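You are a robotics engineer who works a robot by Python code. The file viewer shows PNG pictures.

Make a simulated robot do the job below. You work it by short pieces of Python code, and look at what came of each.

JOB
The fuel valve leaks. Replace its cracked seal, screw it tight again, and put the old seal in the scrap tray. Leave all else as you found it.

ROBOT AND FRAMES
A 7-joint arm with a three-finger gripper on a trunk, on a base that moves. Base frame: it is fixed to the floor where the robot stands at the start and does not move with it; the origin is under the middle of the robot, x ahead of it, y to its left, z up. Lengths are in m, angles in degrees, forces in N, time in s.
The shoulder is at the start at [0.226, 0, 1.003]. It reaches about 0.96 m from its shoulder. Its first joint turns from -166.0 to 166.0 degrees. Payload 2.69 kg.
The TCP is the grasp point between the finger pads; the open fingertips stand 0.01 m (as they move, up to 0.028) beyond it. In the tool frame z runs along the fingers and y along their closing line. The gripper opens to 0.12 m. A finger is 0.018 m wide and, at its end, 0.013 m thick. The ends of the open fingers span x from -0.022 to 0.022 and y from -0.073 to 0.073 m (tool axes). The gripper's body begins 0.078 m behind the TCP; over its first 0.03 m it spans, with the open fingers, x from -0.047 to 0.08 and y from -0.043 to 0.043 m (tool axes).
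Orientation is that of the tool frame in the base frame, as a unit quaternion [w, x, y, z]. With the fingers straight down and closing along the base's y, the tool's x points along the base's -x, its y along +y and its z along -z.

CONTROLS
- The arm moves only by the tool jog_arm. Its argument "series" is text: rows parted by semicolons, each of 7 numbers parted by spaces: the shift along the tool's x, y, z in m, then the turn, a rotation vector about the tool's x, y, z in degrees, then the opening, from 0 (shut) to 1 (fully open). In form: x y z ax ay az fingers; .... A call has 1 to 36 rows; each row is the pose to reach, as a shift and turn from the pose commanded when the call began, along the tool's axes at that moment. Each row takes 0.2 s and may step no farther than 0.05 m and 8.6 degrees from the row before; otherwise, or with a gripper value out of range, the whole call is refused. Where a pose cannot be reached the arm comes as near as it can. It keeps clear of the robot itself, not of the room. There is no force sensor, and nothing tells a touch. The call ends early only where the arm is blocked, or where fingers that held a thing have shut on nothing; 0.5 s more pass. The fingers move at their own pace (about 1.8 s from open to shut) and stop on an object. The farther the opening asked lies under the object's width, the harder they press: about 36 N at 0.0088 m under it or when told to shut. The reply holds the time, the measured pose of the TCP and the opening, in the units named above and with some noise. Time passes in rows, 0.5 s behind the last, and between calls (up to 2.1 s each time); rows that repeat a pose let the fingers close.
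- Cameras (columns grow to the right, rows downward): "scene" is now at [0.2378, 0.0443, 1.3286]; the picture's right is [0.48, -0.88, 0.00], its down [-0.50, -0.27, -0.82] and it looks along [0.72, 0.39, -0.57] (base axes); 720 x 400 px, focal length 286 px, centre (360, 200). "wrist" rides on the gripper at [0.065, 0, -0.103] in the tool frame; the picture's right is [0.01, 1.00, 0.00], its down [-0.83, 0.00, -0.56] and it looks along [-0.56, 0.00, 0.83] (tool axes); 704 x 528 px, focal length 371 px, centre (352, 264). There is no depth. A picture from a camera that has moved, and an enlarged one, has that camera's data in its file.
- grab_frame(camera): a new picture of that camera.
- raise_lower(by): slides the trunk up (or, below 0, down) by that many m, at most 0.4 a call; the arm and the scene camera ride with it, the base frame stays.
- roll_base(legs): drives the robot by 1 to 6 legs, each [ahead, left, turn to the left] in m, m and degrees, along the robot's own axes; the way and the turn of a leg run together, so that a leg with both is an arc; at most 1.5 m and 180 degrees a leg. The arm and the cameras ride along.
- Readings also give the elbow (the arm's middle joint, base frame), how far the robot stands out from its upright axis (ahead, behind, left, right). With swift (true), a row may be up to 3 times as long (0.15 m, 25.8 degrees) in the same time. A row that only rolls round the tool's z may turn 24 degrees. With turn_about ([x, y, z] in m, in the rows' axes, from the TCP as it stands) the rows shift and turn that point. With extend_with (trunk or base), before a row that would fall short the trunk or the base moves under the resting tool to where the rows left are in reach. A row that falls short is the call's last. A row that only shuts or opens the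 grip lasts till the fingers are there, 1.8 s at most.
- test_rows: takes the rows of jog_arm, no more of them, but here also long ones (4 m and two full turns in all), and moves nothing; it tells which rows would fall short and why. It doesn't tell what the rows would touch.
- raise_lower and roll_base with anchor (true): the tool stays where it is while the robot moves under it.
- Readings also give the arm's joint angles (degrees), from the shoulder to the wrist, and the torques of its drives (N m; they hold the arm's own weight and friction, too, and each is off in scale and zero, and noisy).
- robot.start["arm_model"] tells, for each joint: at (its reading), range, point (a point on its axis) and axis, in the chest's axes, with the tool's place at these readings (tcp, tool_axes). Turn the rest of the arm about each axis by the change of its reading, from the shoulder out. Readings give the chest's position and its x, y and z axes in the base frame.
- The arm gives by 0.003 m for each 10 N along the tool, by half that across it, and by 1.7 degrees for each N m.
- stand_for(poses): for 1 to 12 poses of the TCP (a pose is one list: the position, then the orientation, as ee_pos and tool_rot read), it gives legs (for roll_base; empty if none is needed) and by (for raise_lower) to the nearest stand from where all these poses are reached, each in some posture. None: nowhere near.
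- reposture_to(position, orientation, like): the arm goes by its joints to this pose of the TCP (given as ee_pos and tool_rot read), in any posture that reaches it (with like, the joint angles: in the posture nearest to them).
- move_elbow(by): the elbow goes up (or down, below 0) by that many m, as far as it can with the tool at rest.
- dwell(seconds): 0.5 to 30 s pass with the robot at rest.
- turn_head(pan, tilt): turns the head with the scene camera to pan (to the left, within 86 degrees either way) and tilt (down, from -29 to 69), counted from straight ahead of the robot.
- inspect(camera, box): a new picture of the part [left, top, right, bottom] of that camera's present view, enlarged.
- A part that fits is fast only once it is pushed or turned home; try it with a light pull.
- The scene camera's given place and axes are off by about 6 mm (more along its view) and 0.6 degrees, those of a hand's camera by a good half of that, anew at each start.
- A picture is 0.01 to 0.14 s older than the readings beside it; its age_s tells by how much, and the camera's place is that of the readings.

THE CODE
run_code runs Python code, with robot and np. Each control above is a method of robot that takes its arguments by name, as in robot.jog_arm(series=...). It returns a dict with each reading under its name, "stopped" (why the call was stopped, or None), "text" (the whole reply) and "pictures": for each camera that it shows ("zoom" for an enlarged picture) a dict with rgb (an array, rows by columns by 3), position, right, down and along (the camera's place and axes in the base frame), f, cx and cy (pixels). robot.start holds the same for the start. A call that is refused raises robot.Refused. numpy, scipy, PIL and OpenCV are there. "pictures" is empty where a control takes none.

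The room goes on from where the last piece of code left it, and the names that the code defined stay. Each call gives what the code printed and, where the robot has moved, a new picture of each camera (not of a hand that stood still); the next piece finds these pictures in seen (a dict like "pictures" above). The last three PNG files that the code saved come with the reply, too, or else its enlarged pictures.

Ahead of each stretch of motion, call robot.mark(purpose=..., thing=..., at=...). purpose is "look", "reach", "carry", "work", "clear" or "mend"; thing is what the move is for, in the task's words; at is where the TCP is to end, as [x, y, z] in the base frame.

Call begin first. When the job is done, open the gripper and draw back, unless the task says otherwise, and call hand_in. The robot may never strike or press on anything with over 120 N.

Request:
begin()

```text
The code runs in /workdir/runs/start0.
t: 0.0
ee_pos: [0.3404, 0.2993, 1.1197]
tool_rot: [0.0, 0.001, 1.0, 0.001]
grip_width: 0.1201
joint angles: [-3.7, 116.3, -48.6, 109.1, -47.8, 114.4, -47.6]
joint torques: [-1.89, 8.69, 5.01, -7.27, 0.09, 0.01, 0.03]
elbow: [0.5361, 0.0436, 1.181]
trunk travel left (down, up): [-0.58, 0.033]
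robot x, y, heading: [0.0007, -0.0001, -0.2]
stands out: [0.612, 0.306, 0.381, 0.306]
chest position: [0.1263, 0.0003, 1.0026]
chest axes: [[1.0, 0.0, 0.0], [0.0, 1.0, 0.0], [0.0, 0.0, 1.0]]
head pan, tilt: [28.5, 34.8]
at 0 s; pictures: scene, wrist
```

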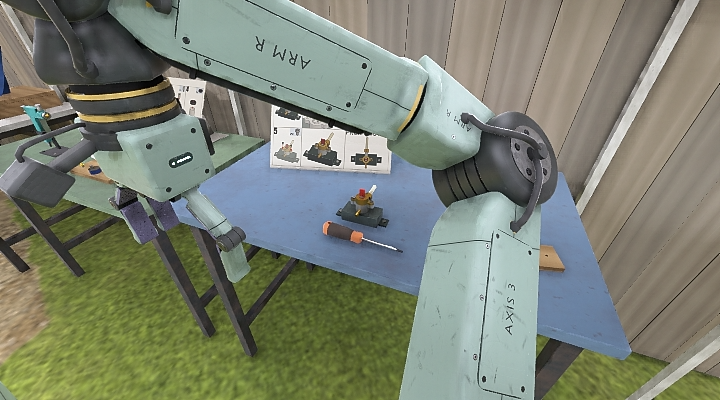

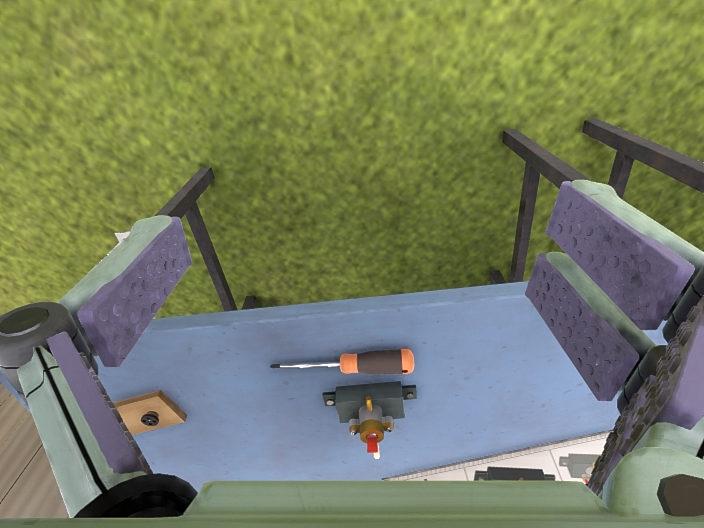

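```python
print(robot.start.keys())
print(robot.start['text'])
print(robot.start['arm_model'])
for k,p in robot.start['pictures'].items():
    print(k,{a:b for a,b in p.items() if a!='rgb'})
robot.inspect(camera='scene',box=[260,100,400,178])
robot.inspect(camera='scene',box=[300,175,420,260])
robot.inspect(camera='wrist',box=[300,370,440,475])
```

```text
dict_keys(['stopped', 'text', 't', 'ee_pos', 'tool_rot', 'grip_width', 'joint angles', 'joint torques', 'elbow', 'trunk travel left (down, up)', 'robot x, y, heading', 'stands out', 'chest position', 'chest axes', 'head pan, tilt', 'pictures', 'arm_model'])
t: 0.0
ee_pos: [0.3404, 0.2993, 1.1197]
tool_rot: [0.0, 0.001, 1.0, 0.001]
grip_width: 0.1201
joint angles: [-3.7, 116.3, -48.6, 109.1, -47.8, 114.4, -47.6]
joint torques: [-1.89, 8.69, 5.01, -7.27, 0.09, 0.01, 0.03]
elbow: [0.5361, 0.0436, 1.181]
trunk travel left (down, up): [-0.58, 0.033]
robot x, y, heading: [0.0007, -0.0001, -0.2]
stands out: [0.612, 0.306, 0.381, 0.306]
chest position: [0.1263, 0.0003, 1.0026]
chest axes: [[1.0, 0.0, 0.0], [0.0, 1.0, 0.0], [0.0, 0.0, 1.0]]
head pan, tilt: [28.5, 34.8]
{'at': [-3.66, 116.33, -48.64, 109.06, -47.8, 114.44, -47.56], 'range': [[-164.0, 164.0], [-66.0, 124.0], [-147.0, 147.0], [2.0, 147.0], [-164.0, 164.0], [-115.0, 115.0], [-172.0, 172.0]], 'point': [[0.1, 0.0, 0.1], [0.1, 0.0, 0.0], [0.1966, 0.0062, 0.0479], [0.41, 0.0463, 0.1806], [0.3652, 0.134, 0.25], [0.2149, 0.2984, 0.3515], [0.2149, 0.2986, 0.2815]], 'axis': [[0.0, 0.0, -1.0], [0.0638, -0.998, 0.0], [0.8944, 0.0571, 0.4435], [-0.2901, -0.6807, 0.6727], [-0.6138, 0.6716, 0.4149], [-0.7388, -0.674, -0.002], [0.0006, 0.0023, -1.0]], 'slides': [False, False, False, False, False, False, False], 'tcp': [0.215, 0.299, 0.1162], 'tool_axes': [[-1.0, 0.0011, -0.0006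], [0.0011, 1.0, 0.0023], [0.0006, 0.0023, -1.0]]}
scene {'position': array([0.2378, 0.0443, 1.3286]), 'right': array([ 0.4768, -0.879 ,  0.    ]), 'down': array([-0.5012, -0.2719, -0.8215]), 'along': array([ 0.7221,  0.3917, -0.5702]), 'f': 286.0, 'cx': 360.0, 'cy': 200.0, 'age_s': 0.035}
wrist {'position': array([0.2747, 0.2975, 1.2213]), 'right': array([-0.0022,  1.    ,  0.0023]), 'down': array([8.306e-01, 5.000e-04, 5.568e-01]), 'along': array([ 0.5569,  0.0031, -0.8306]), 'f': 371.3, 'cx': 352.0, 'cy': 264.0, 'age_s': 0.038}
at 0 s; pictures: 002_zoom.png, 003_zoom.png, 004_zoom.png
```

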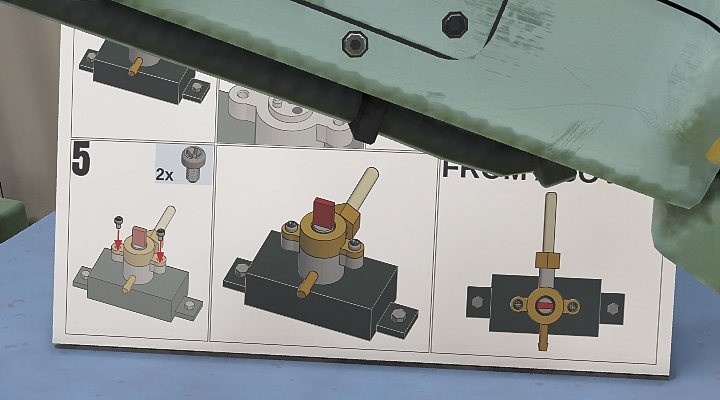

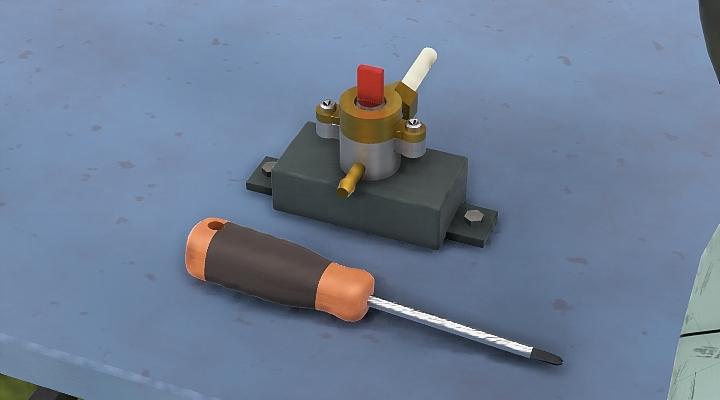

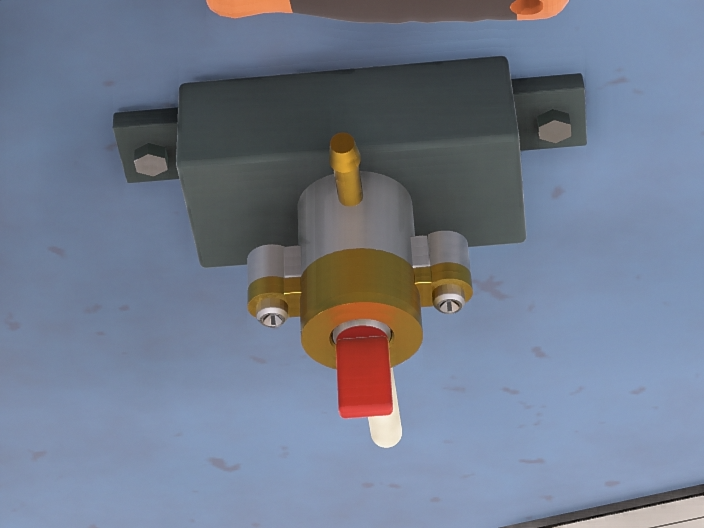

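```python
robot.inspect(camera='wrist',box=[90,370,210,460])
robot.inspect(camera='scene',box=[500,200,660,290])
robot.inspect(camera='scene',box=[0,60,260,220])
```

```text
at 0 s; pictures: 005_zoom.png, 006_zoom.png, 007_zoom.png
```

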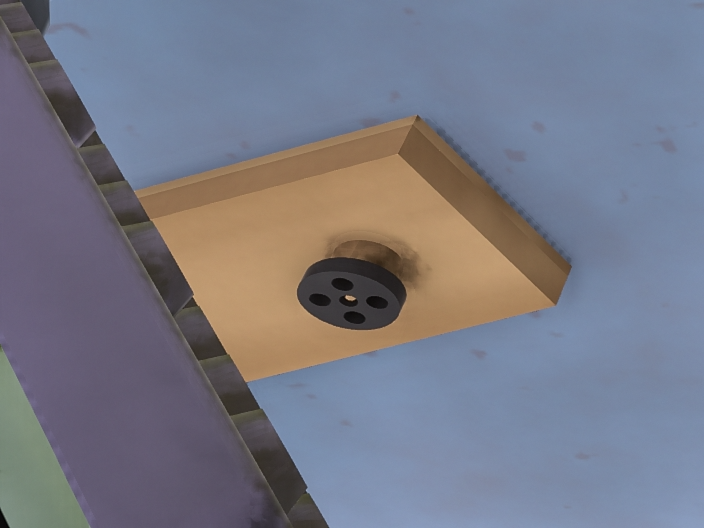

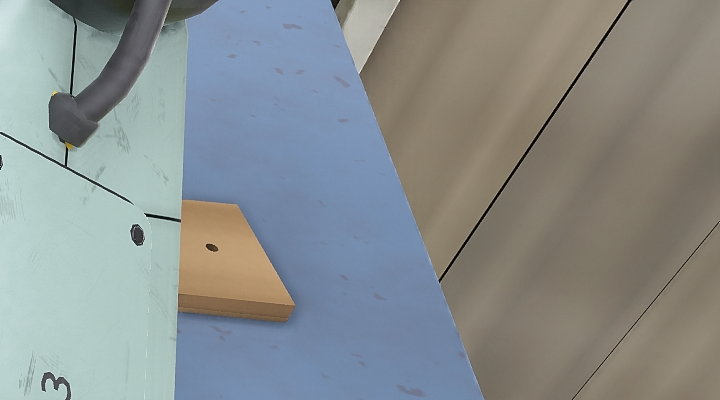

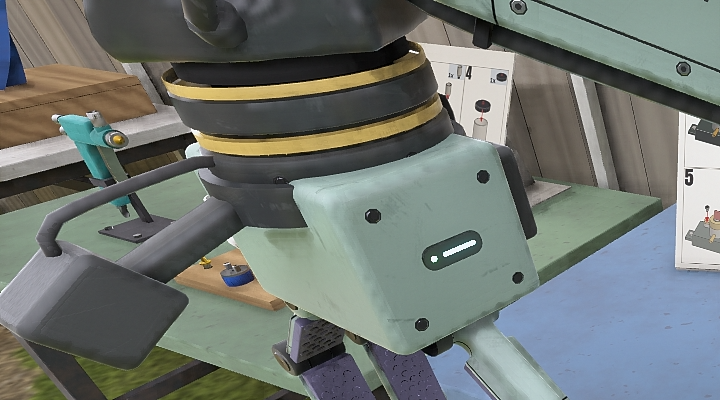

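```python
import cv2
from PIL import Image
from scipy.spatial.transform import Rotation as Rot
def ray(p,u,v):
    d=np.array(p['along'])+np.array(p['right'])*(u-p['cx'])/p['f']+np.array(p['down'])*(v-p['cy'])/p['f']
    return np.array(p['position']),d/np.linalg.norm(d)
def tri(*obs):
    A=np.zeros((3,3));b=np.zeros(3);rs=[]
    for p,u,v in obs:
        o,d=ray(p,u,v);M=np.eye(3)-np.outer(d,d);A+=M;b+=M@o;rs.append((o,M))
    x=np.linalg.solve(A,b)
    return x,[round(float(np.linalg.norm(M@(x-o))),4) for o,M in rs]
def onz(p,u,v,z):
    o,d=ray(p,u,v);return o+d*(z-o[2])/d[2]
def proj(p,x):
    d=np.array(x)-p['position'];z=d@p['along']
    return np.array([p['cx']+p['f']*(d@p['right'])/z,p['cy']+p['f']*(d@p['down'])/z])
def zoom(cam,box):
    return robot.inspect(camera=cam,box=[float(b) for b in box])['pictures']['zoom']
def meta(p): return {a:b for a,b in p.items() if a!='rgb'}
np.set_printoptions(precision=4,suppress=True,linewidth=150)
s0=zoom('scene',[300,175,420,260]);w0=zoom('wrist',[300,370,440,475])
print(meta(s0),meta(w0))
print('screw L',tri((s0,327,104),(w0,449,305)))
print('screw R',tri((s0,414,123),(w0,272,320)))
print('bolt L',tri((s0,268,166),(w0,554,131)))
print('bolt R',tri((s0,474,215),(w0,150,165)))
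print('red top',tri((s0,371,68),(w0,366,409)))
print('spout',tri((s0,343,191),(w0,343,143)))
S0=robot.start['pictures']['scene'];W0=robot.start['pictures']['wrist']
print('tip',tri((s0,562,361),(W0,270,366)))
print('collar',tri((s0,370,299),(W0,340,364)))
print('tablecorner', onz(S0,629,352,0.75))
```

```text
{'position': array([0.2378, 0.0443, 1.3286]), 'right': array([ 0.4768, -0.879 ,  0.    ]), 'down': array([-0.5012, -0.2719, -0.8215]), 'along': array([ 0.7221,  0.3917, -0.5702]), 'f': 1345.8, 'cx': 360.0, 'cy': 117.6, 'age_s': 0.035} {'position': array([0.2747, 0.2975, 1.2213]), 'right': array([-0.0022,  1.    ,  0.0023]), 'down': array([0.8306, 0.0005, 0.5568]), 'along': array([ 0.5569,  0.0031, -0.8306]), 'f': 1866.9, 'cx': 261.5, 'cy': -533.0, 'age_s': 0.038}
screw L (array([0.7678, 0.3524, 0.9129]), [0.0004, 0.0004])
screw R (array([0.7741, 0.3021, 0.9133]), [0.0006, 0.0006])
bolt L (array([0.7612, 0.3889, 0.8607]), [0.0003, 0.0003])
bolt R (array([0.7762, 0.2649, 0.8616]), [0.0001, 0.0001])
red top (array([0.7726, 0.3277, 0.9408]), [0.0001, 0.0001])
spout (array([0.7318, 0.3226, 0.8867]), [0.0006, 0.0006])
tip (array([0.6953, 0.1814, 0.8594]), [0.001, 0.001])
collar (array([0.687 , 0.2823, 0.8627]), [0.0007, 0.0007])
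tablecorner [ 0.7574 -0.2888  0.75  ]
at 0 s; pictures: 008_zoom.png, 009_zoom.png
```

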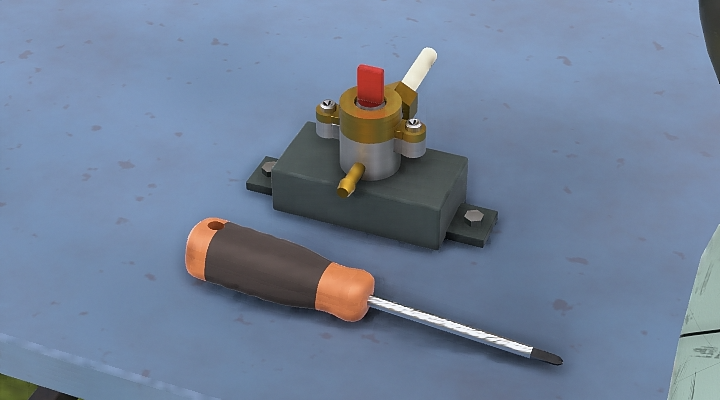

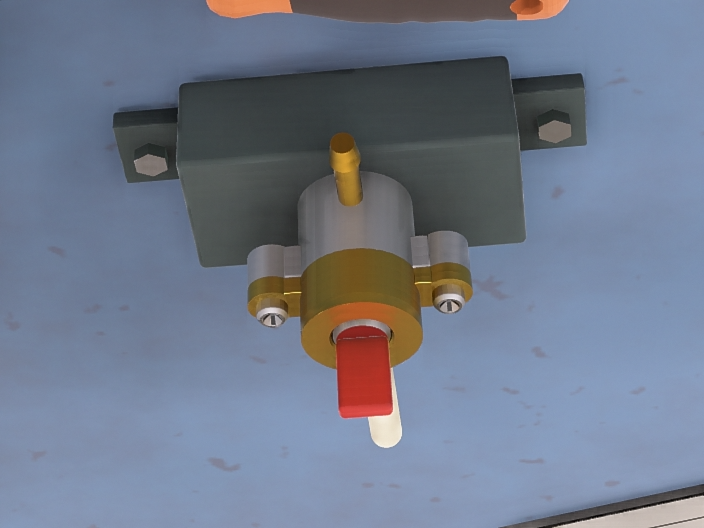

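```python
for n,(u,v) in dict(tableFR=(629,352),tableBR=(563,171),tableF=(320,259),sheetL=(270,167),sheetR=(390,174),boardFR=(565,268)).items():
    print(n,onz(S0,u,v,0.85))
for n,(u,v) in dict(edge1=(160,319),edge2=(520,283),sheet1=(383,479),sheet2=(608,433)).items():
    print(n,onz(W0,u,v,0.85))
print('seal',onz(W0,150,420,0.88),'butt',onz(W0,414,360,0.864))
AM=robot.start['arm_model']
def fk(q,chest=np.zeros(3),Rc=np.eye(3)):
    R=np.eye(3);t=np.zeros(3);pts=[];axs=[]
    for i in range(7):
        a=np.array(AM['axis'][i]);a=a/np.linalg.norm(a);p=np.array(AM['point'][i])
        pts.append(chest+Rc@(R@p+t));axs.append(Rc@R@a)
        Ri=Rot.from_rotvec(a*np.radians(q[i]-AM['at'][i])).as_matrix()
        t=t+R@(p-Ri@p);R=R@Ri
    return chest+Rc@(R@np.array(AM['tcp'])+t),Rc@R@np.array(AM['tool_axes']).T,np.array(pts),np.array(axs)
print(fk([0,0,0,0,0,0,0]))
for i in range(3):
    r=robot.grab_frame(camera='wrist');print(r['text']);print(meta(r['pictures']['wrist']))
```

```text
tableFR [ 0.6676 -0.2312  0.85  ]
tableBR [ 1.3302 -0.1568  0.85  ]
tableF [0.595 0.341 0.85 ]
sheetL [0.8719 0.7487 0.85  ]
sheetR [1.0276 0.3574 0.85  ]
boardFR [ 0.8284 -0.1451  0.85  ]
edge1 [0.6122 0.0428 0.85  ]
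edge2 [0.5521 0.5087 0.85  ]
sheet1 [1.0331 0.361  0.85  ]
sheet2 [0.8768 0.7444 0.85  ]
seal [ 0.7925 -0.0112  0.88  ] butt [0.6763 0.3861 0.864 ]
(array([ 0.1   , -0.0001, -0.9553]), array([[-1.    , -0.    ,  0.0001],
       [-0.    ,  1.    , -0.0001],
       [-0.0001, -0.0001, -1.    ]]), array([[ 0.1   ,  0.    ,  0.1   ],
       [ 0.1   ,  0.    , -0.    ],
       [ 0.1   ,  0.    , -0.108 ],
       [ 0.1352, -0.0001, -0.36  ],
       [ 0.1   , -0.    , -0.4752],
       [ 0.1001, -0.0001, -0.72  ],
       [ 0.1   , -0.0001, -0.79  ]]), array([[ 0.    ,  0.    , -1.    ],
       [-0.    , -1.    ,  0.    ],
       [-0.    , -0.0001, -1.    ],
       [-0.    , -1.    ,  0.0001],
       [ 0.0001, -0.0001, -1.    ],
       [-0.0001, -1.    ,  0.0001],
       [ 0.0001, -0.0001, -1.    ]]))
taken
{'position': array([0.2747, 0.2975, 1.2213]), 'right': array([-0.0022,  1.    ,  0.0023]), 'down': array([0.8306, 0.0005, 0.5568]), 'along': array([ 0.5569,  0.0031, -0.8306]), 'f': 371.3, 'cx': 352.0, 'cy': 264.0, 'age_s': 0.038}
taken
{'position': array([0.2747, 0.2975, 1.2213]), 'right': array([-0.0022,  1.    ,  0.0023]), 'down': array([0.8306, 0.0005, 0.5568]), 'along': array([ 0.5569,  0.0031, -0.8306]), 'f': 371.3, 'cx': 352.0, 'cy': 264.0, 'age_s': 0.038}
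taken
{'position': array([0.2747, 0.2975, 1.2213]), 'right': array([-0.0022,  1.    ,  0.0023]), 'down': array([0.8306, 0.0005, 0.5568]), 'along': array([ 0.5569,  0.0031, -0.8306]), 'f': 371.3, 'cx': 352.0, 'cy': 264.0, 'age_s': 0.038}
at 0 s; pictures: none, as the robot has not moved
```

```python
from scipy.spatial.transform import Slerp
def q2R(q): return Rot.from_quat([q[1],q[2],q[3],q[0]]).as_matrix()
def R2q(R):
    q=Rot.from_matrix(R).as_quat();return [float(q[3]),float(q[0]),float(q[1]),float(q[2])]
def Rz(a): return Rot.from_euler('z',a,degrees=True).as_matrix()
def Ry(a): return Rot.from_euler('y',a,degrees=True).as_matrix()
def Rx(a): return Rot.from_euler('x',a,degrees=True).as_matrix()
RD=np.diag([-1.,1,-1])
class St: pass
st=St();st.p=np.array(robot.start['ee_pos']);st.R=q2R(robot.start['tool_rot']);st.g=1.0;st.last=robot.start
def rows_of(poses,p0=None,R0=None):
    p0=st.p if p0 is None else p0;R0=st.R if R0 is None else R0
    out=[];prev=np.zeros(3)
    for p,R,g in poses:
        d=R0.T@(p-p0);rv=Rot.from_matrix(R0.T@R).as_rotvec()
        n=np.linalg.norm(rv)
        if n>1e-6:
            c=[rv,rv*(n-2*np.pi)/n,rv*(n+2*np.pi)/n];rv=min(c,key=lambda x:np.linalg.norm(x-prev))
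        prev=rv
        out.append(' '.join(['%.5f'%x for x in d]+['%.3f'%x for x in np.degrees(rv)]+['%.4f'%g]))
    return '; '.join(out)
def seg(a,b,dp=0.03,da=7.0,nmin=1,ease=True):
    (p0,R0,g0),(p1,R1,g1)=a,b
    p0=np.array(p0,float);p1=np.array(p1,float)
    rv=Rot.from_matrix(R0.T@R1).as_rotvec()
    n=max(nmin,int(np.ceil(np.linalg.norm(p1-p0)/dp)),int(np.ceil(np.degrees(np.linalg.norm(rv))/da)))
    return [(p0+(p1-p0)*s,R0@Rot.from_rotvec(rv*s).as_matrix(),g0+(g1-g0)*s) for s in np.arange(1,n+1)/n]
def cur(): return (st.p.copy(),st.R.copy(),st.g)
def brief(r):
    print('t',r['t'],'stopped',r['stopped'],'ee',r['ee_pos'],'rot',r['tool_rot'],'grip',r['grip_width']);print(' q',r['joint angles'],'tau',r['joint torques'],'elbow',r['elbow'],'chest',r['chest position'],'base',r['robot x, y, heading'])
LOG=[]
def run(poses,quiet=False,**kw):
    for i in range(0,len(poses),36):
        ch=poses[i:i+36]
        r=robot.jog_arm(series=rows_of(ch),**kw);st.last=r
        st.p,st.R,st.g=np.array(ch[-1][0]),ch[-1][1],ch[-1][2]
        LOG.append((cur(),{k:v for k,v in r.items() if k!='pictures'}))
        if r['stopped']:
            print('STOPPED',r['text']);st.p=np.array(r['ee_pos']);st.R=q2R(r['tool_rot']);return r
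    if not quiet:
        brief(r);print(' err mm',1000*(np.array(r['ee_pos'])-st.p),'deg',np.degrees(Rot.from_matrix(q2R(r['tool_rot'])@st.R.T).as_rotvec()))
    return r
def test(poses):
    k=max(1,int(np.ceil(len(poses)/36)));ps=poses[::-1][::k][::-1]
    r=robot.test_rows(series=rows_of(ps));print(r['text']);return r
P=seg(cur(),([0.55,0.38,0.98],Ry(-35)@RD,1.0))
r=test(P);print(r.keys())
```

```text
every row is in reach
dict_keys(['stopped', 'text', 'every row is in reach', 'pictures'])
at 0 s; pictures: scene, wrist
```

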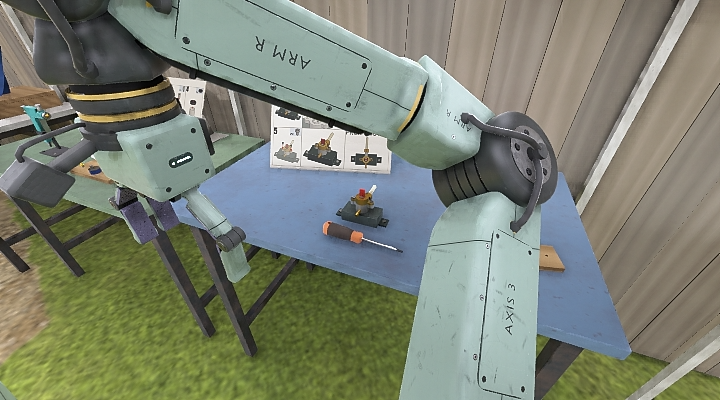

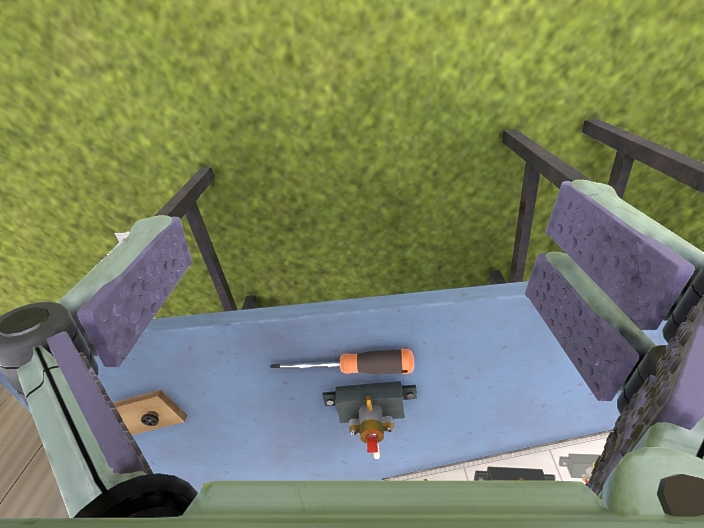

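```python
robot.mark(purpose='look',thing='instruction sheet of the fuel valve',at=[0.55,0.40,0.98])
r=run(seg(cur(),([0.55,0.40,0.98],Rz(16)@Ry(-35)@RD,1.0),dp=0.025,da=4))
```

```text
t 2.6 stopped None ee [0.5507, 0.3994, 0.9789] rot [0.297, -0.135, 0.944, 0.042] grip 0.1201
 q [1.0, 111.4, -76.4, 115.3, -99.5, 98.4, -82.2] tau [-1.17, 10.82, 7.31, -5.19, -1.16, 0.06, 0.06] elbow [0.5594, 0.0283, 1.1422] chest [0.1264, 0.0003, 1.0027] base [0.0007, -0.0001, -0.2]
 err mm [ 0.7 -0.6 -1.1] deg [-0.071   0.0609  0.261 ]
at 3 s; pictures: scene, wrist
```

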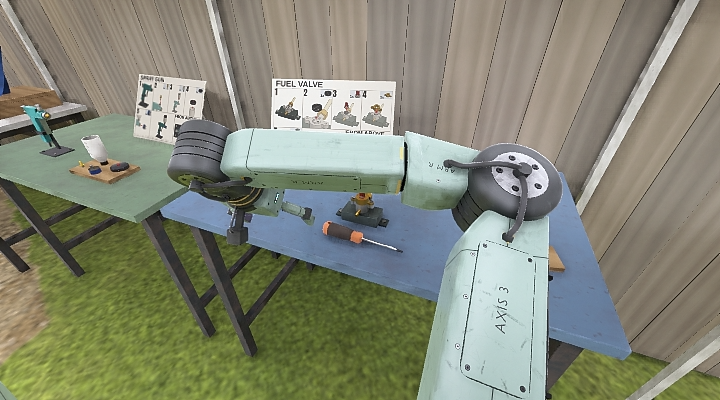

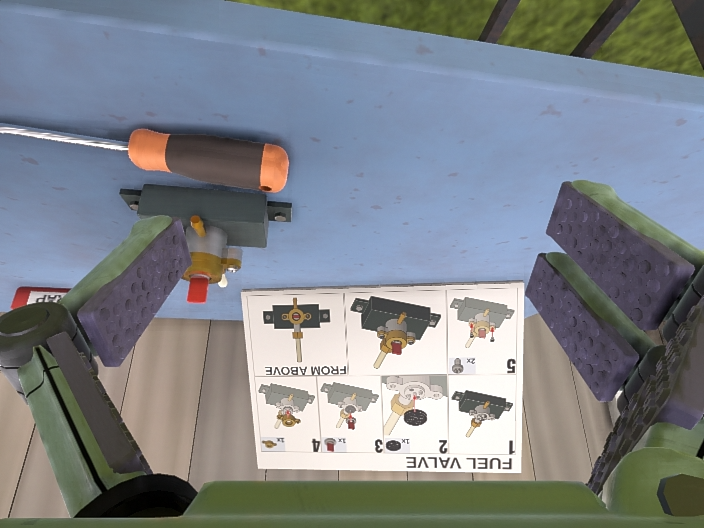

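```python
S1=seen['scene'];W1=seen['wrist']
def save(a,n): Image.fromarray(np.ascontiguousarray(a)).save(n)
a=zoom('wrist',[380,368,525,475]);save(np.array(Image.fromarray(a['rgb'][::-1,::-1]).resize((1408,1056),Image.LANCZOS)),'a.png')
a=zoom('wrist',[250,368,385,470]);save(np.array(Image.fromarray(a['rgb'][::-1,::-1]).resize((1408,1056),Image.LANCZOS)),'b.png')
a=zoom('wrist',[0,250,120,340]);save(a['rgb'][::-1,::-1],'c.png')
```

```text
at 3 s; pictures: a.png, b.png, c.png
```

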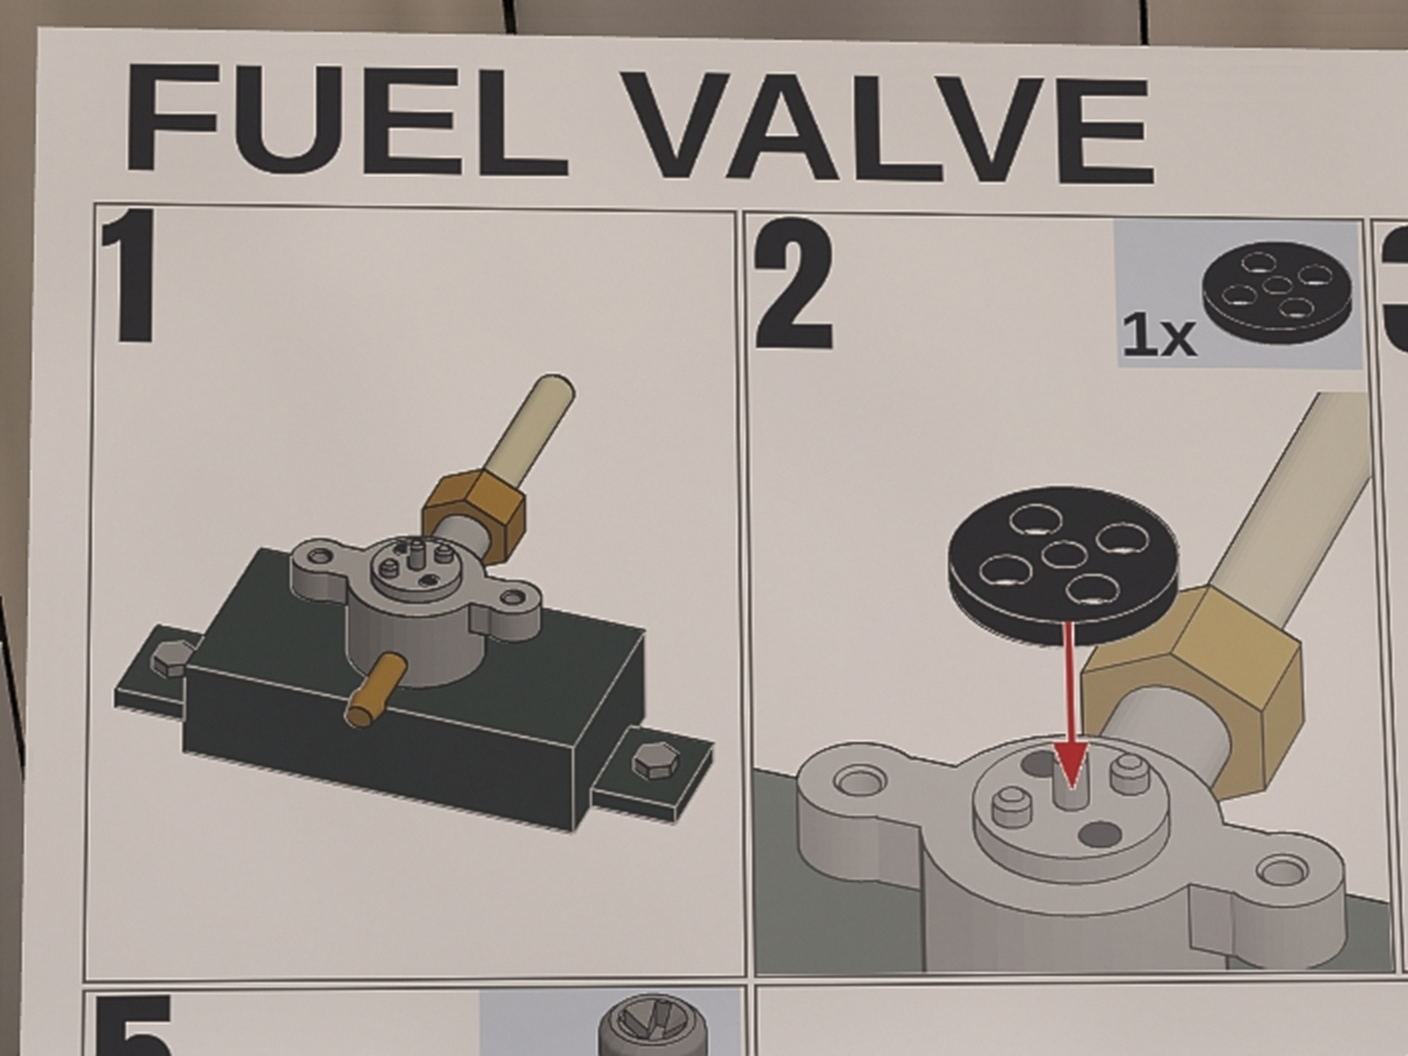

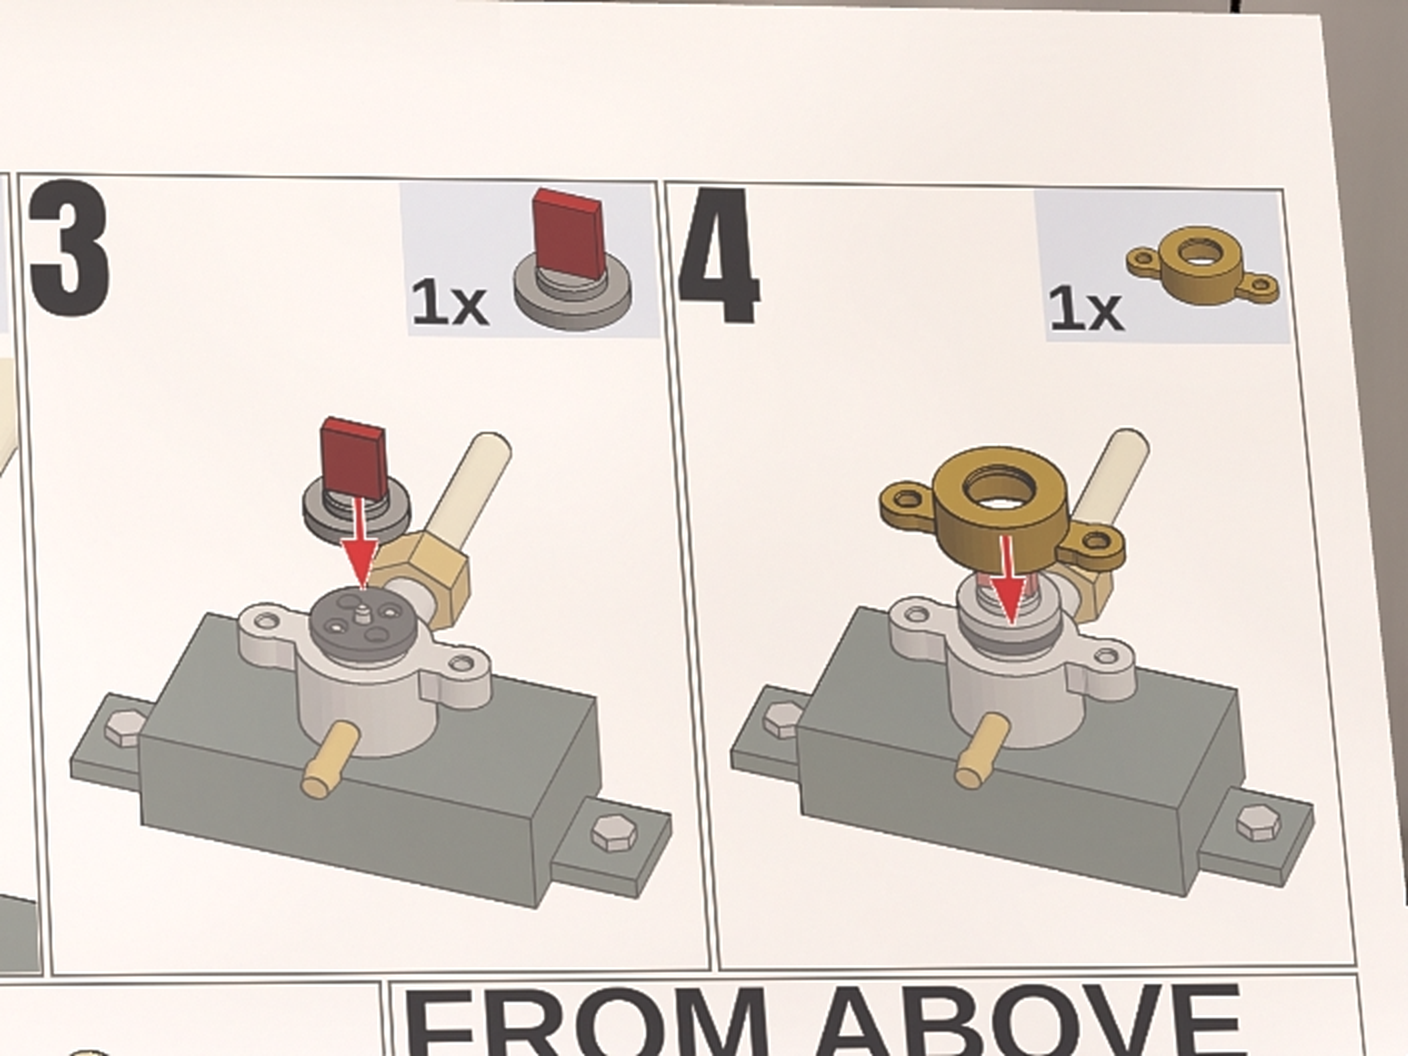

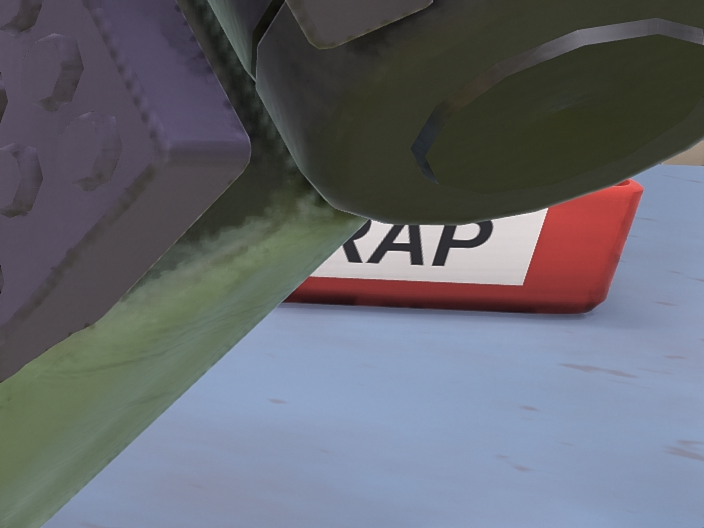

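```python
a=zoom('wrist',[425,285,535,378]);save(np.array(Image.fromarray(a['rgb'][::-1,::-1]).resize((1408,1056),Image.LANCZOS)),'a.png')
a=zoom('wrist',[240,285,357,373]);save(np.array(Image.fromarray(a['rgb'][::-1,::-1]).resize((1408,1056),Image.LANCZOS)),'b.png')
w1=zoom('wrist',[110,110,310,260]);save(w1['rgb'],'c.png')
print('tray corner',onz(W1,19,288,0.85))
```

```text
tray corner [1.1222 0.0248 0.85  ]
at 3 s; pictures: a.png, b.png, c.png
```

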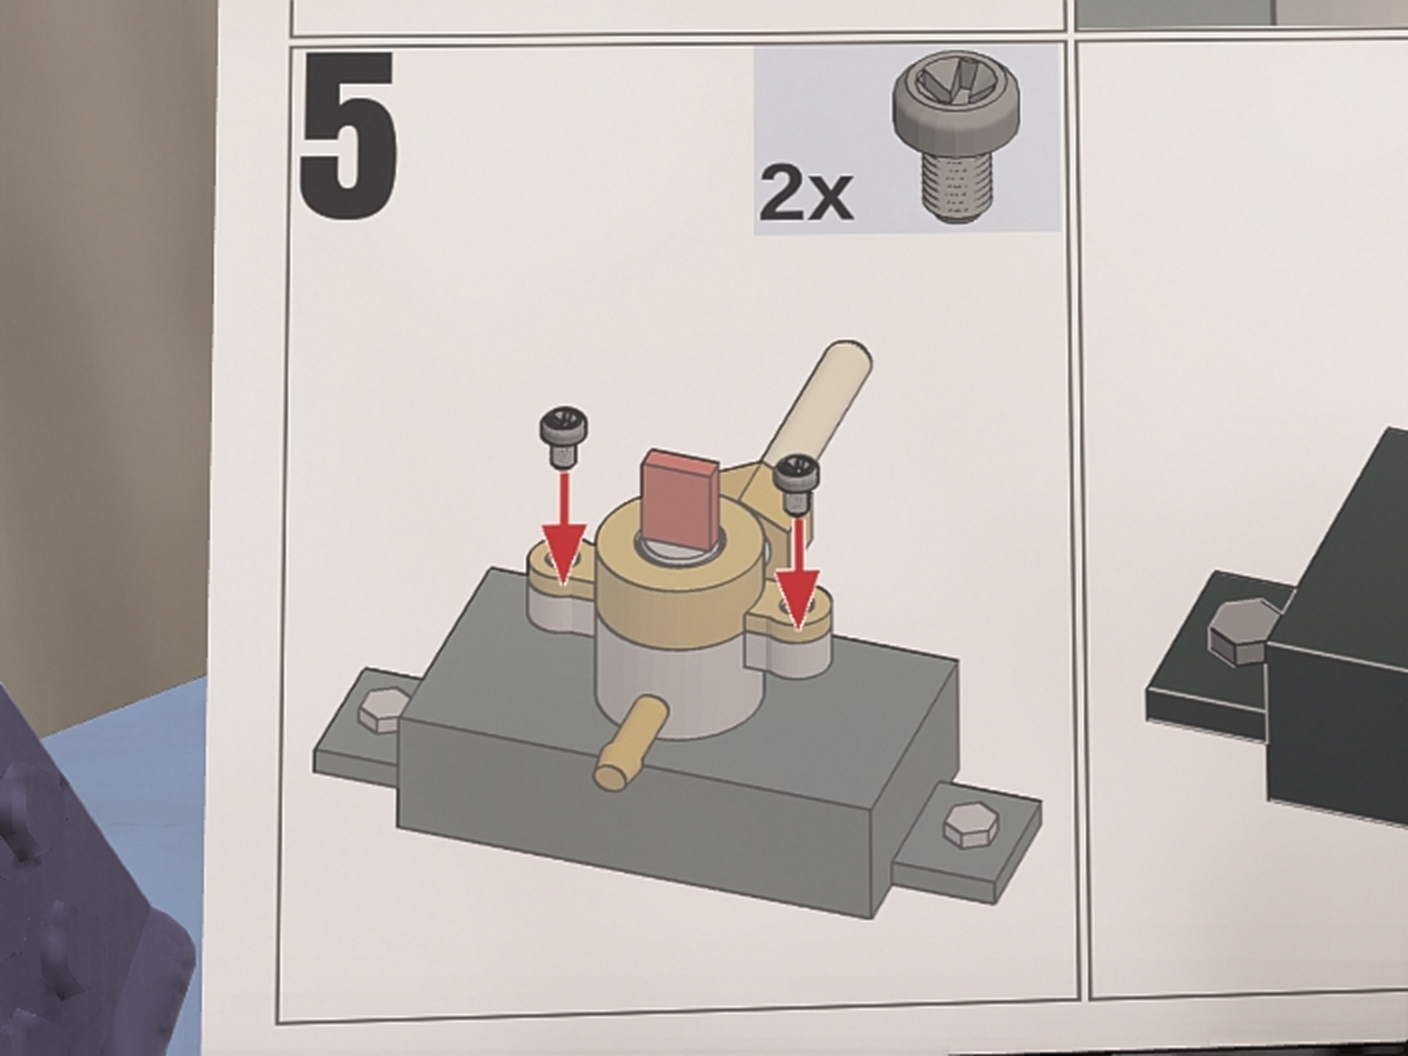

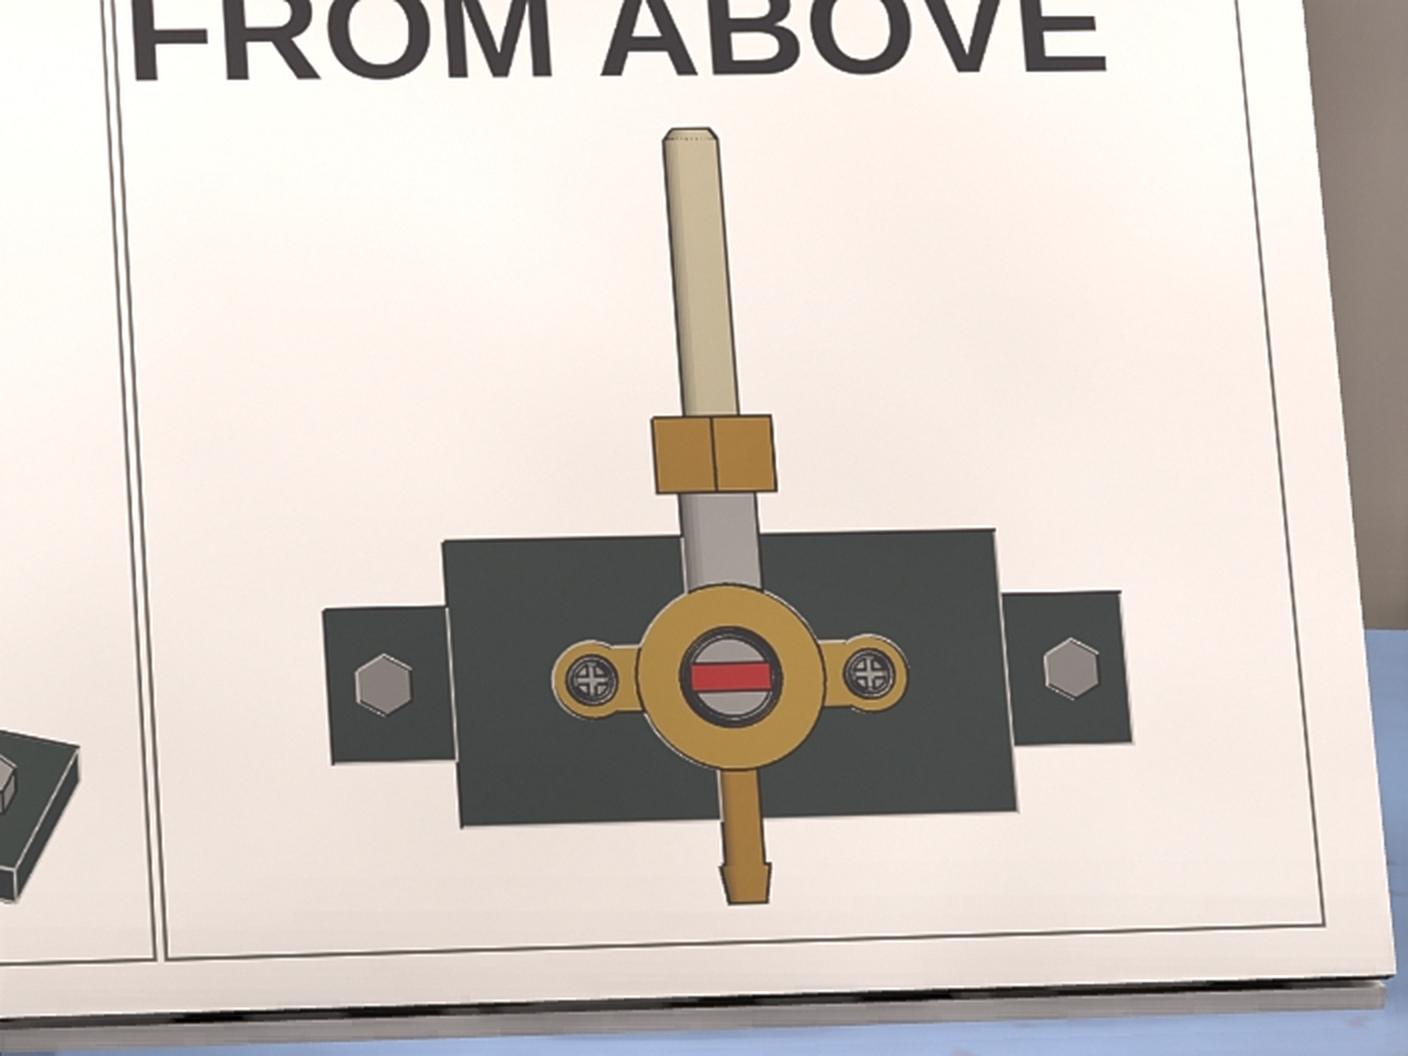

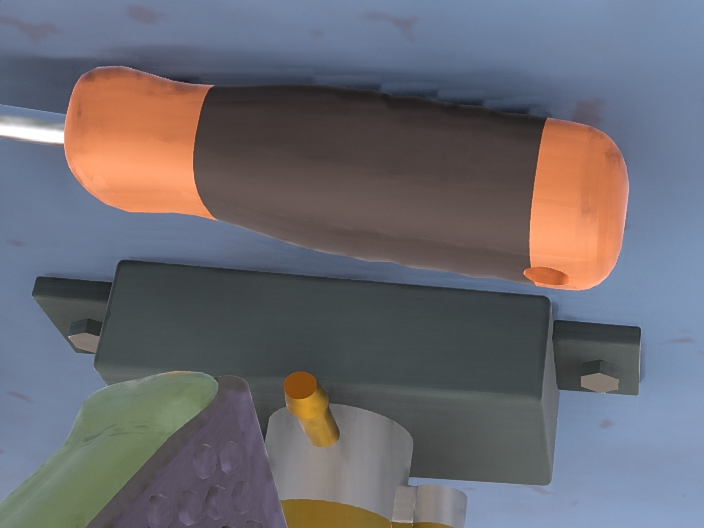

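```python
def camR(p): return np.array([p['right'],p['down'],p['along']]).T
for rd,W in((robot.start,W0),(st.last,st.last['pictures']['wrist']),(st.last,W1)):
    R=q2R(rd['tool_rot']);print(R.T@(W['position']-rd['ee_pos']),(R.T@camR(W)).ravel(), W['position'])
    print('fk',fk(rd['joint angles'],np.array(rd['chest position']),Rz(rd['robot x, y, heading'][2]))[0],rd['ee_pos'])
print('FL corner',onz(S1,160,210,0.85))
print('feet',onz(W0,207,172,0),onz(W0,510,135,0),onz(W0,590,125,0))
s1=zoom('scene',[305,205,425,272]);save(np.array(Image.fromarray(s1['rgb']).resize((1440,800),Image.LANCZOS)),'a.png')
print(meta(s1),meta(w1))
a=zoom('wrist',[500,160,704,420]);save(a['rgb'],'b.png');print(meta(a))
a=zoom('wrist',[0,190,240,400]);save(a['rgb'],'c.png');print(meta(a))
```

```text
Traceback (most recent call last):
  File "code9", line 3, in <module>
    for rd,W in((robot.start,W0),(st.last,st.last['pictures']['wrist']),(st.last,W1)):
                                          ~~~~~~~~~~~~~~~~~~~^^^^^^^^^
KeyError: 'wrist'
at 3 s; pictures: none, as the robot has not moved
```

```python
for rd,W in((robot.start,W0),(st.last,W1)):
    R=q2R(rd['tool_rot']);print(R.T@(W['position']-rd['ee_pos']),(R.T@camR(W)).ravel(), W['position'])
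    print('fk',fk(rd['joint angles'],np.array(rd['chest position']),Rz(rd['robot x, y, heading'][2]))[0],rd['ee_pos'])
print(st.last['text'])
print('FL corner',onz(S1,160,210,0.85))
print('feet',onz(W0,207,172,0),onz(W0,510,135,0),onz(W0,590,125,0))
s1=zoom('scene',[305,205,425,272]);save(np.array(Image.fromarray(s1['rgb']).resize((1440,800),Image.LANCZOS)),'a.png')
print(meta(s1),meta(w1))
a=zoom('wrist',[500,160,704,420]);save(a['rgb'],'b.png');print(meta(a))
a=zoom('wrist',[0,190,240,400]);save(a['rgb'],'c.png');print(meta(a))
```

```text
[ 0.0657 -0.0017 -0.1016] [ 0.0042 -0.8306 -0.5569  1.      0.0033  0.0026 -0.0003 -0.5568  0.8306] [0.2747 0.2975 1.2213]
fk [0.3419 0.2986 1.1188] [0.3404, 0.2993, 1.1197]
[ 0.0654 -0.0007 -0.1027] [ 0.0032 -0.8318 -0.5551  1.      0.0018  0.0031 -0.0015 -0.5551  0.8318] [0.443  0.3673 1.0257]
fk [0.5529 0.3983 0.9789] [0.5507, 0.3994, 0.9789]
t: 2.6
ee_pos: [0.5507, 0.3994, 0.9789]
tool_rot: [0.297, -0.135, 0.944, 0.042]
grip_width: 0.1201
joint angles: [1.0, 111.4, -76.4, 115.3, -99.5, 98.4, -82.2]
joint torques: [-1.17, 10.82, 7.31, -5.19, -1.16, 0.06, 0.06]
elbow: [0.5594, 0.0283, 1.1422]
joints allow a turn about the tool's z of: [260.0, -90.0]
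trunk travel left (down, up): [-0.58, 0.033]
robot x, y, heading: [0.0007, -0.0001, -0.2]
stands out: [0.634, 0.306, 0.476, 0.306]
chest position: [0.1264, 0.0003, 1.0027]
chest axes: [[1.0, 0.0, -0.0001], [0.0, 1.0, 0.0], [0.0001, 0.0, 1.0]]
head pan, tilt: [28.5, 34.8]
FL corner [0.5343 0.8409 0.85  ]
feet [ 0.7181 -0.1907  0.    ] [0.5939 0.809  0.    ] [0.5625 1.0554 0.    ]
{'position': array([0.2378, 0.0443, 1.3287]), 'right': array([ 0.4768, -0.879 ,  0.    ]), 'down': array([-0.5013, -0.2719, -0.8214]), 'along': array([ 0.722 ,  0.3917, -0.5703]), 'f': 1707.3, 'cx': 330.1, 'cy': -29.9, 'age_s': 0.03} {'position': array([0.443 , 0.3673, 1.0257]), 'right': array([-0.2834,  0.959 , -0.0015]), 'down': array([0.3489, 0.1045, 0.9313]), 'along': array([ 0.8933,  0.2634, -0.3642]), 'f': 1306.8, 'cx': 851.8, 'cy': 542.1, 'age_s': 0.034}
{'position': array([0.443 , 0.3673, 1.0257]), 'right': array([-0.2834,  0.959 , -0.0015]), 'down': array([0.3489, 0.1045, 0.9313]), 'along': array([ 0.8933,  0.2634, -0.3642]), 'f': 753.9, 'cx': -10.8, 'cy': 211.2, 'age_s': 0.034}
{'position': array([0.443 , 0.3673, 1.0257]), 'right': array([-0.2834,  0.959 , -0.0015]), 'down': array([0.3489, 0.1045, 0.9313]), 'along': array([ 0.8933,  0.2634, -0.3642]), 'f': 933.4, 'cx': 885.0, 'cy': 186.1, 'age_s': 0.034}
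at 3 s; pictures: a.png, b.png, c.png
```

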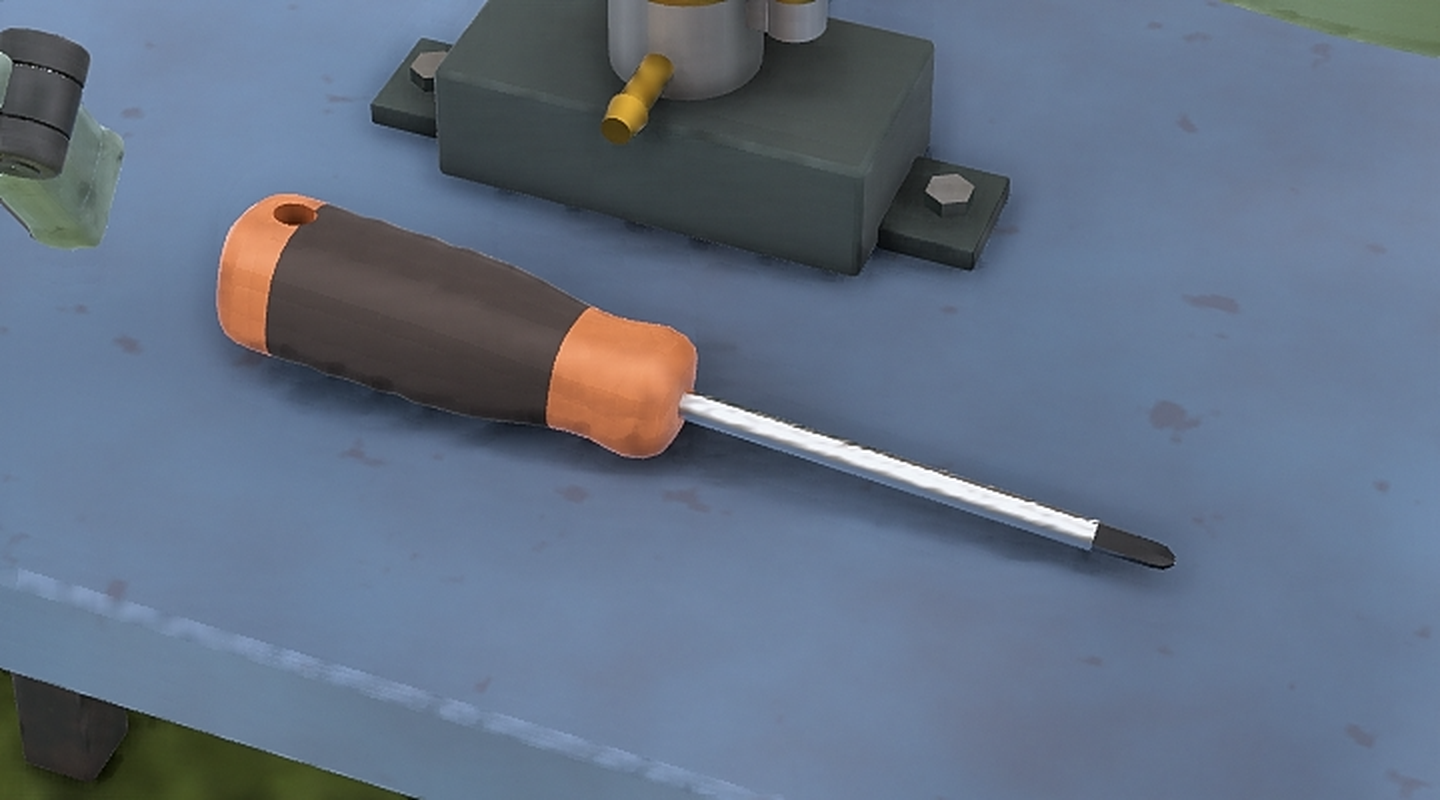

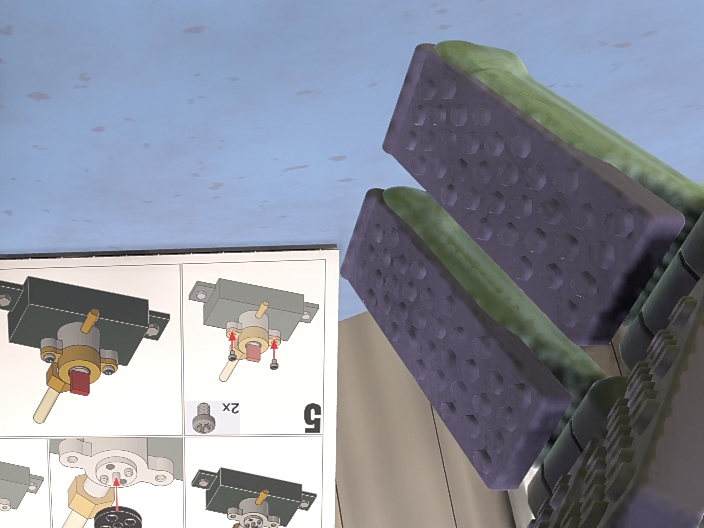

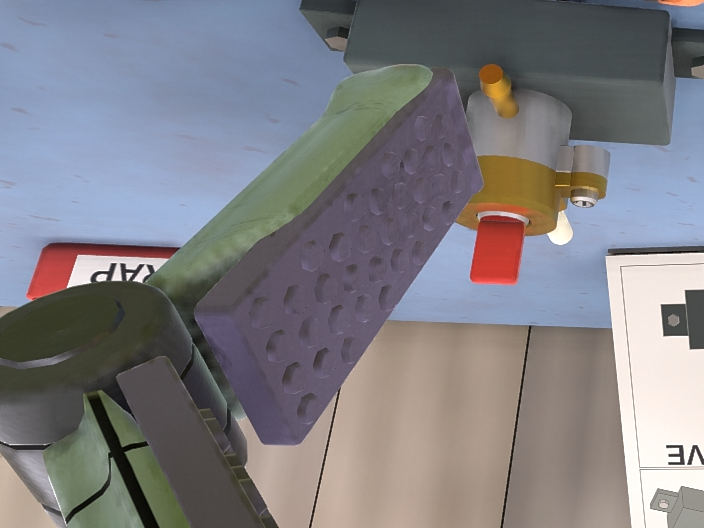

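```python
w0b=W0
def plane(p,a,b):
    o,d1=ray(p,*a);_,d2=ray(p,*b);n=np.cross(d1,d2);n/=np.linalg.norm(n);return o,n
def onplane(p,u,v,o,n):
    c,d=ray(p,u,v);return c+d*((o-c)@n)/(d@n)
pl=plane(w1,(0,125),(580,206))
tip=onplane(s1,1175/2,561/2,*pl);col=onplane(s1,686/2,406/2,*pl);print(tip,col,np.linalg.norm(tip-col))
pl0=plane(W0,(270,366),(412,360.5))
print(onplane(s1,1175/2,561/2,*pl0),onplane(s1,686/2,406/2,*pl0))
ax=(col-tip)/np.linalg.norm(col-tip);print(ax)
def sil(p,u,v,o,a):
    c,d=ray(p,u,v);n=np.cross(d,a);n/=np.linalg.norm(n)
    s=np.linalg.lstsq(np.array([a,-d]).T,c-o,rcond=None)[0][0]
    return round(1000*s,1),round(1000*((c-o)@n),1)
for uv in [(115,67),(210,85),(300,86),(380,92),(450,103),(547,118),(590,124),(620,150),(628,200),(610,278),(580,290),(525,280),(450,272),(380,263),(300,247),(215,218),(130,211)]:
    print(uv,sil(w1,*uv,tip,ax))
# table spots
print('spot',tri((s1,127/2,345/2),(w1,588,112)))
print('boltL',tri((s1,430/2,64/2),(w1,600,381),(w0,554,131)))
print('spout',tri((s1,617/2,130/2),(w1,300,386),(w0,343,143)))
print('plate corner bottom',tri((s1,372/2,121/2),(w1,641,326),(w0,583,73)))
print('edge',onz(s1,20/2,572/2,0.85),onz(s1,720/2,785/2,0.85),onz(W1,300,32,0.85),onz(W1,700,110,0.85))
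# pads in tool frame
Rt=q2R(st.last['tool_rot']);Wt=dict(W1);Wt['position']=np.array([0.065,0,-0.103])
for k in('right','down','along'):Wt[k]=Rt.T@W1[k]
for uv,y in [((562,182),.06),((546,233),.06),((540,254),.06),((526,294),.06),((692,268),.06),((650,330),.06),((181,217),-.06),((192,263),-.06),((80,316),-.06),((118,366),-.06)]:
    print(uv,onplane(Wt,*uv,np.array([0,y,0]),np.array([0,1,0])))
```

```text
[0.7076 0.1845 0.8476] [0.699  0.2885 0.8498] 0.10436236184629036
[0.7103 0.1853 0.8448] [0.7006 0.2893 0.8483]
[-0.0819  0.9964  0.0211]
(115, 67) (np.float64(99.4), np.float64(-14.6))
(210, 85) (np.float64(117.6), np.float64(-13.9))
(300, 86) (np.float64(135.2), np.float64(-16.4))
(380, 92) (np.float64(151.2), np.float64(-17.6))
(450, 103) (np.float64(165.5), np.float64(-17.5))
(547, 118) (np.float64(185.7), np.float64(-17.4))
(590, 124) (np.float64(194.8), np.float64(-17.5))
(620, 150) (np.float64(201.7), np.float64(-13.0))
(628, 200) (np.float64(204.4), np.float64(-2.7))
(610, 278) (np.float64(202.1), np.float64(14.7))
(580, 290) (np.float64(195.8), np.float64(18.1))
(525, 280) (np.float64(183.8), np.float64(17.5))
(450, 272) (np.float64(167.7), np.float64(17.9))
(380, 263) (np.float64(153.1), np.float64(17.8))
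(300, 247) (np.float64(136.5), np.float64(16.6))
(215, 218) (np.float64(119.2), np.float64(12.9))
(130, 211) (np.float64(102.5), np.float64(13.8))
spot (array([0.63  , 0.3761, 0.8793]), [0.003, 0.003])
boltL (array([0.766 , 0.3906, 0.856 ]), [0.0009, 0.0011, 0.001])
spout (array([0.7315, 0.3223, 0.8859]), [0.0008, 0.0012, 0.0004])
plate corner bottom (array([0.7541, 0.3997, 0.8441]), [0.0009, 0.0011, 0.0005])
edge [0.5956 0.3798 0.85  ] [0.613  0.2355 0.85  ] [0.5758 0.3792 0.85  ] [0.5559 0.6288 0.85  ]
(562, 182) [ 0.026   0.06   -0.0023]
(546, 233) [ 0.0097  0.06   -0.0028]
(540, 254) [ 0.0024  0.06   -0.0033]
(526, 294) [-0.0139  0.06   -0.003 ]
(692, 268) [ 0.0284  0.06   -0.0492]
(650, 330) [ 0.0129  0.06   -0.0485]
(181, 217) [ 0.0058 -0.06    0.0153]
(192, 263) [-0.0127 -0.06    0.0139]
(80, 316) [ 0.0095 -0.06   -0.0409]
(118, 366) [-0.0102 -0.06   -0.0379]
at 3 s; pictures: none, as the robot has not moved
```

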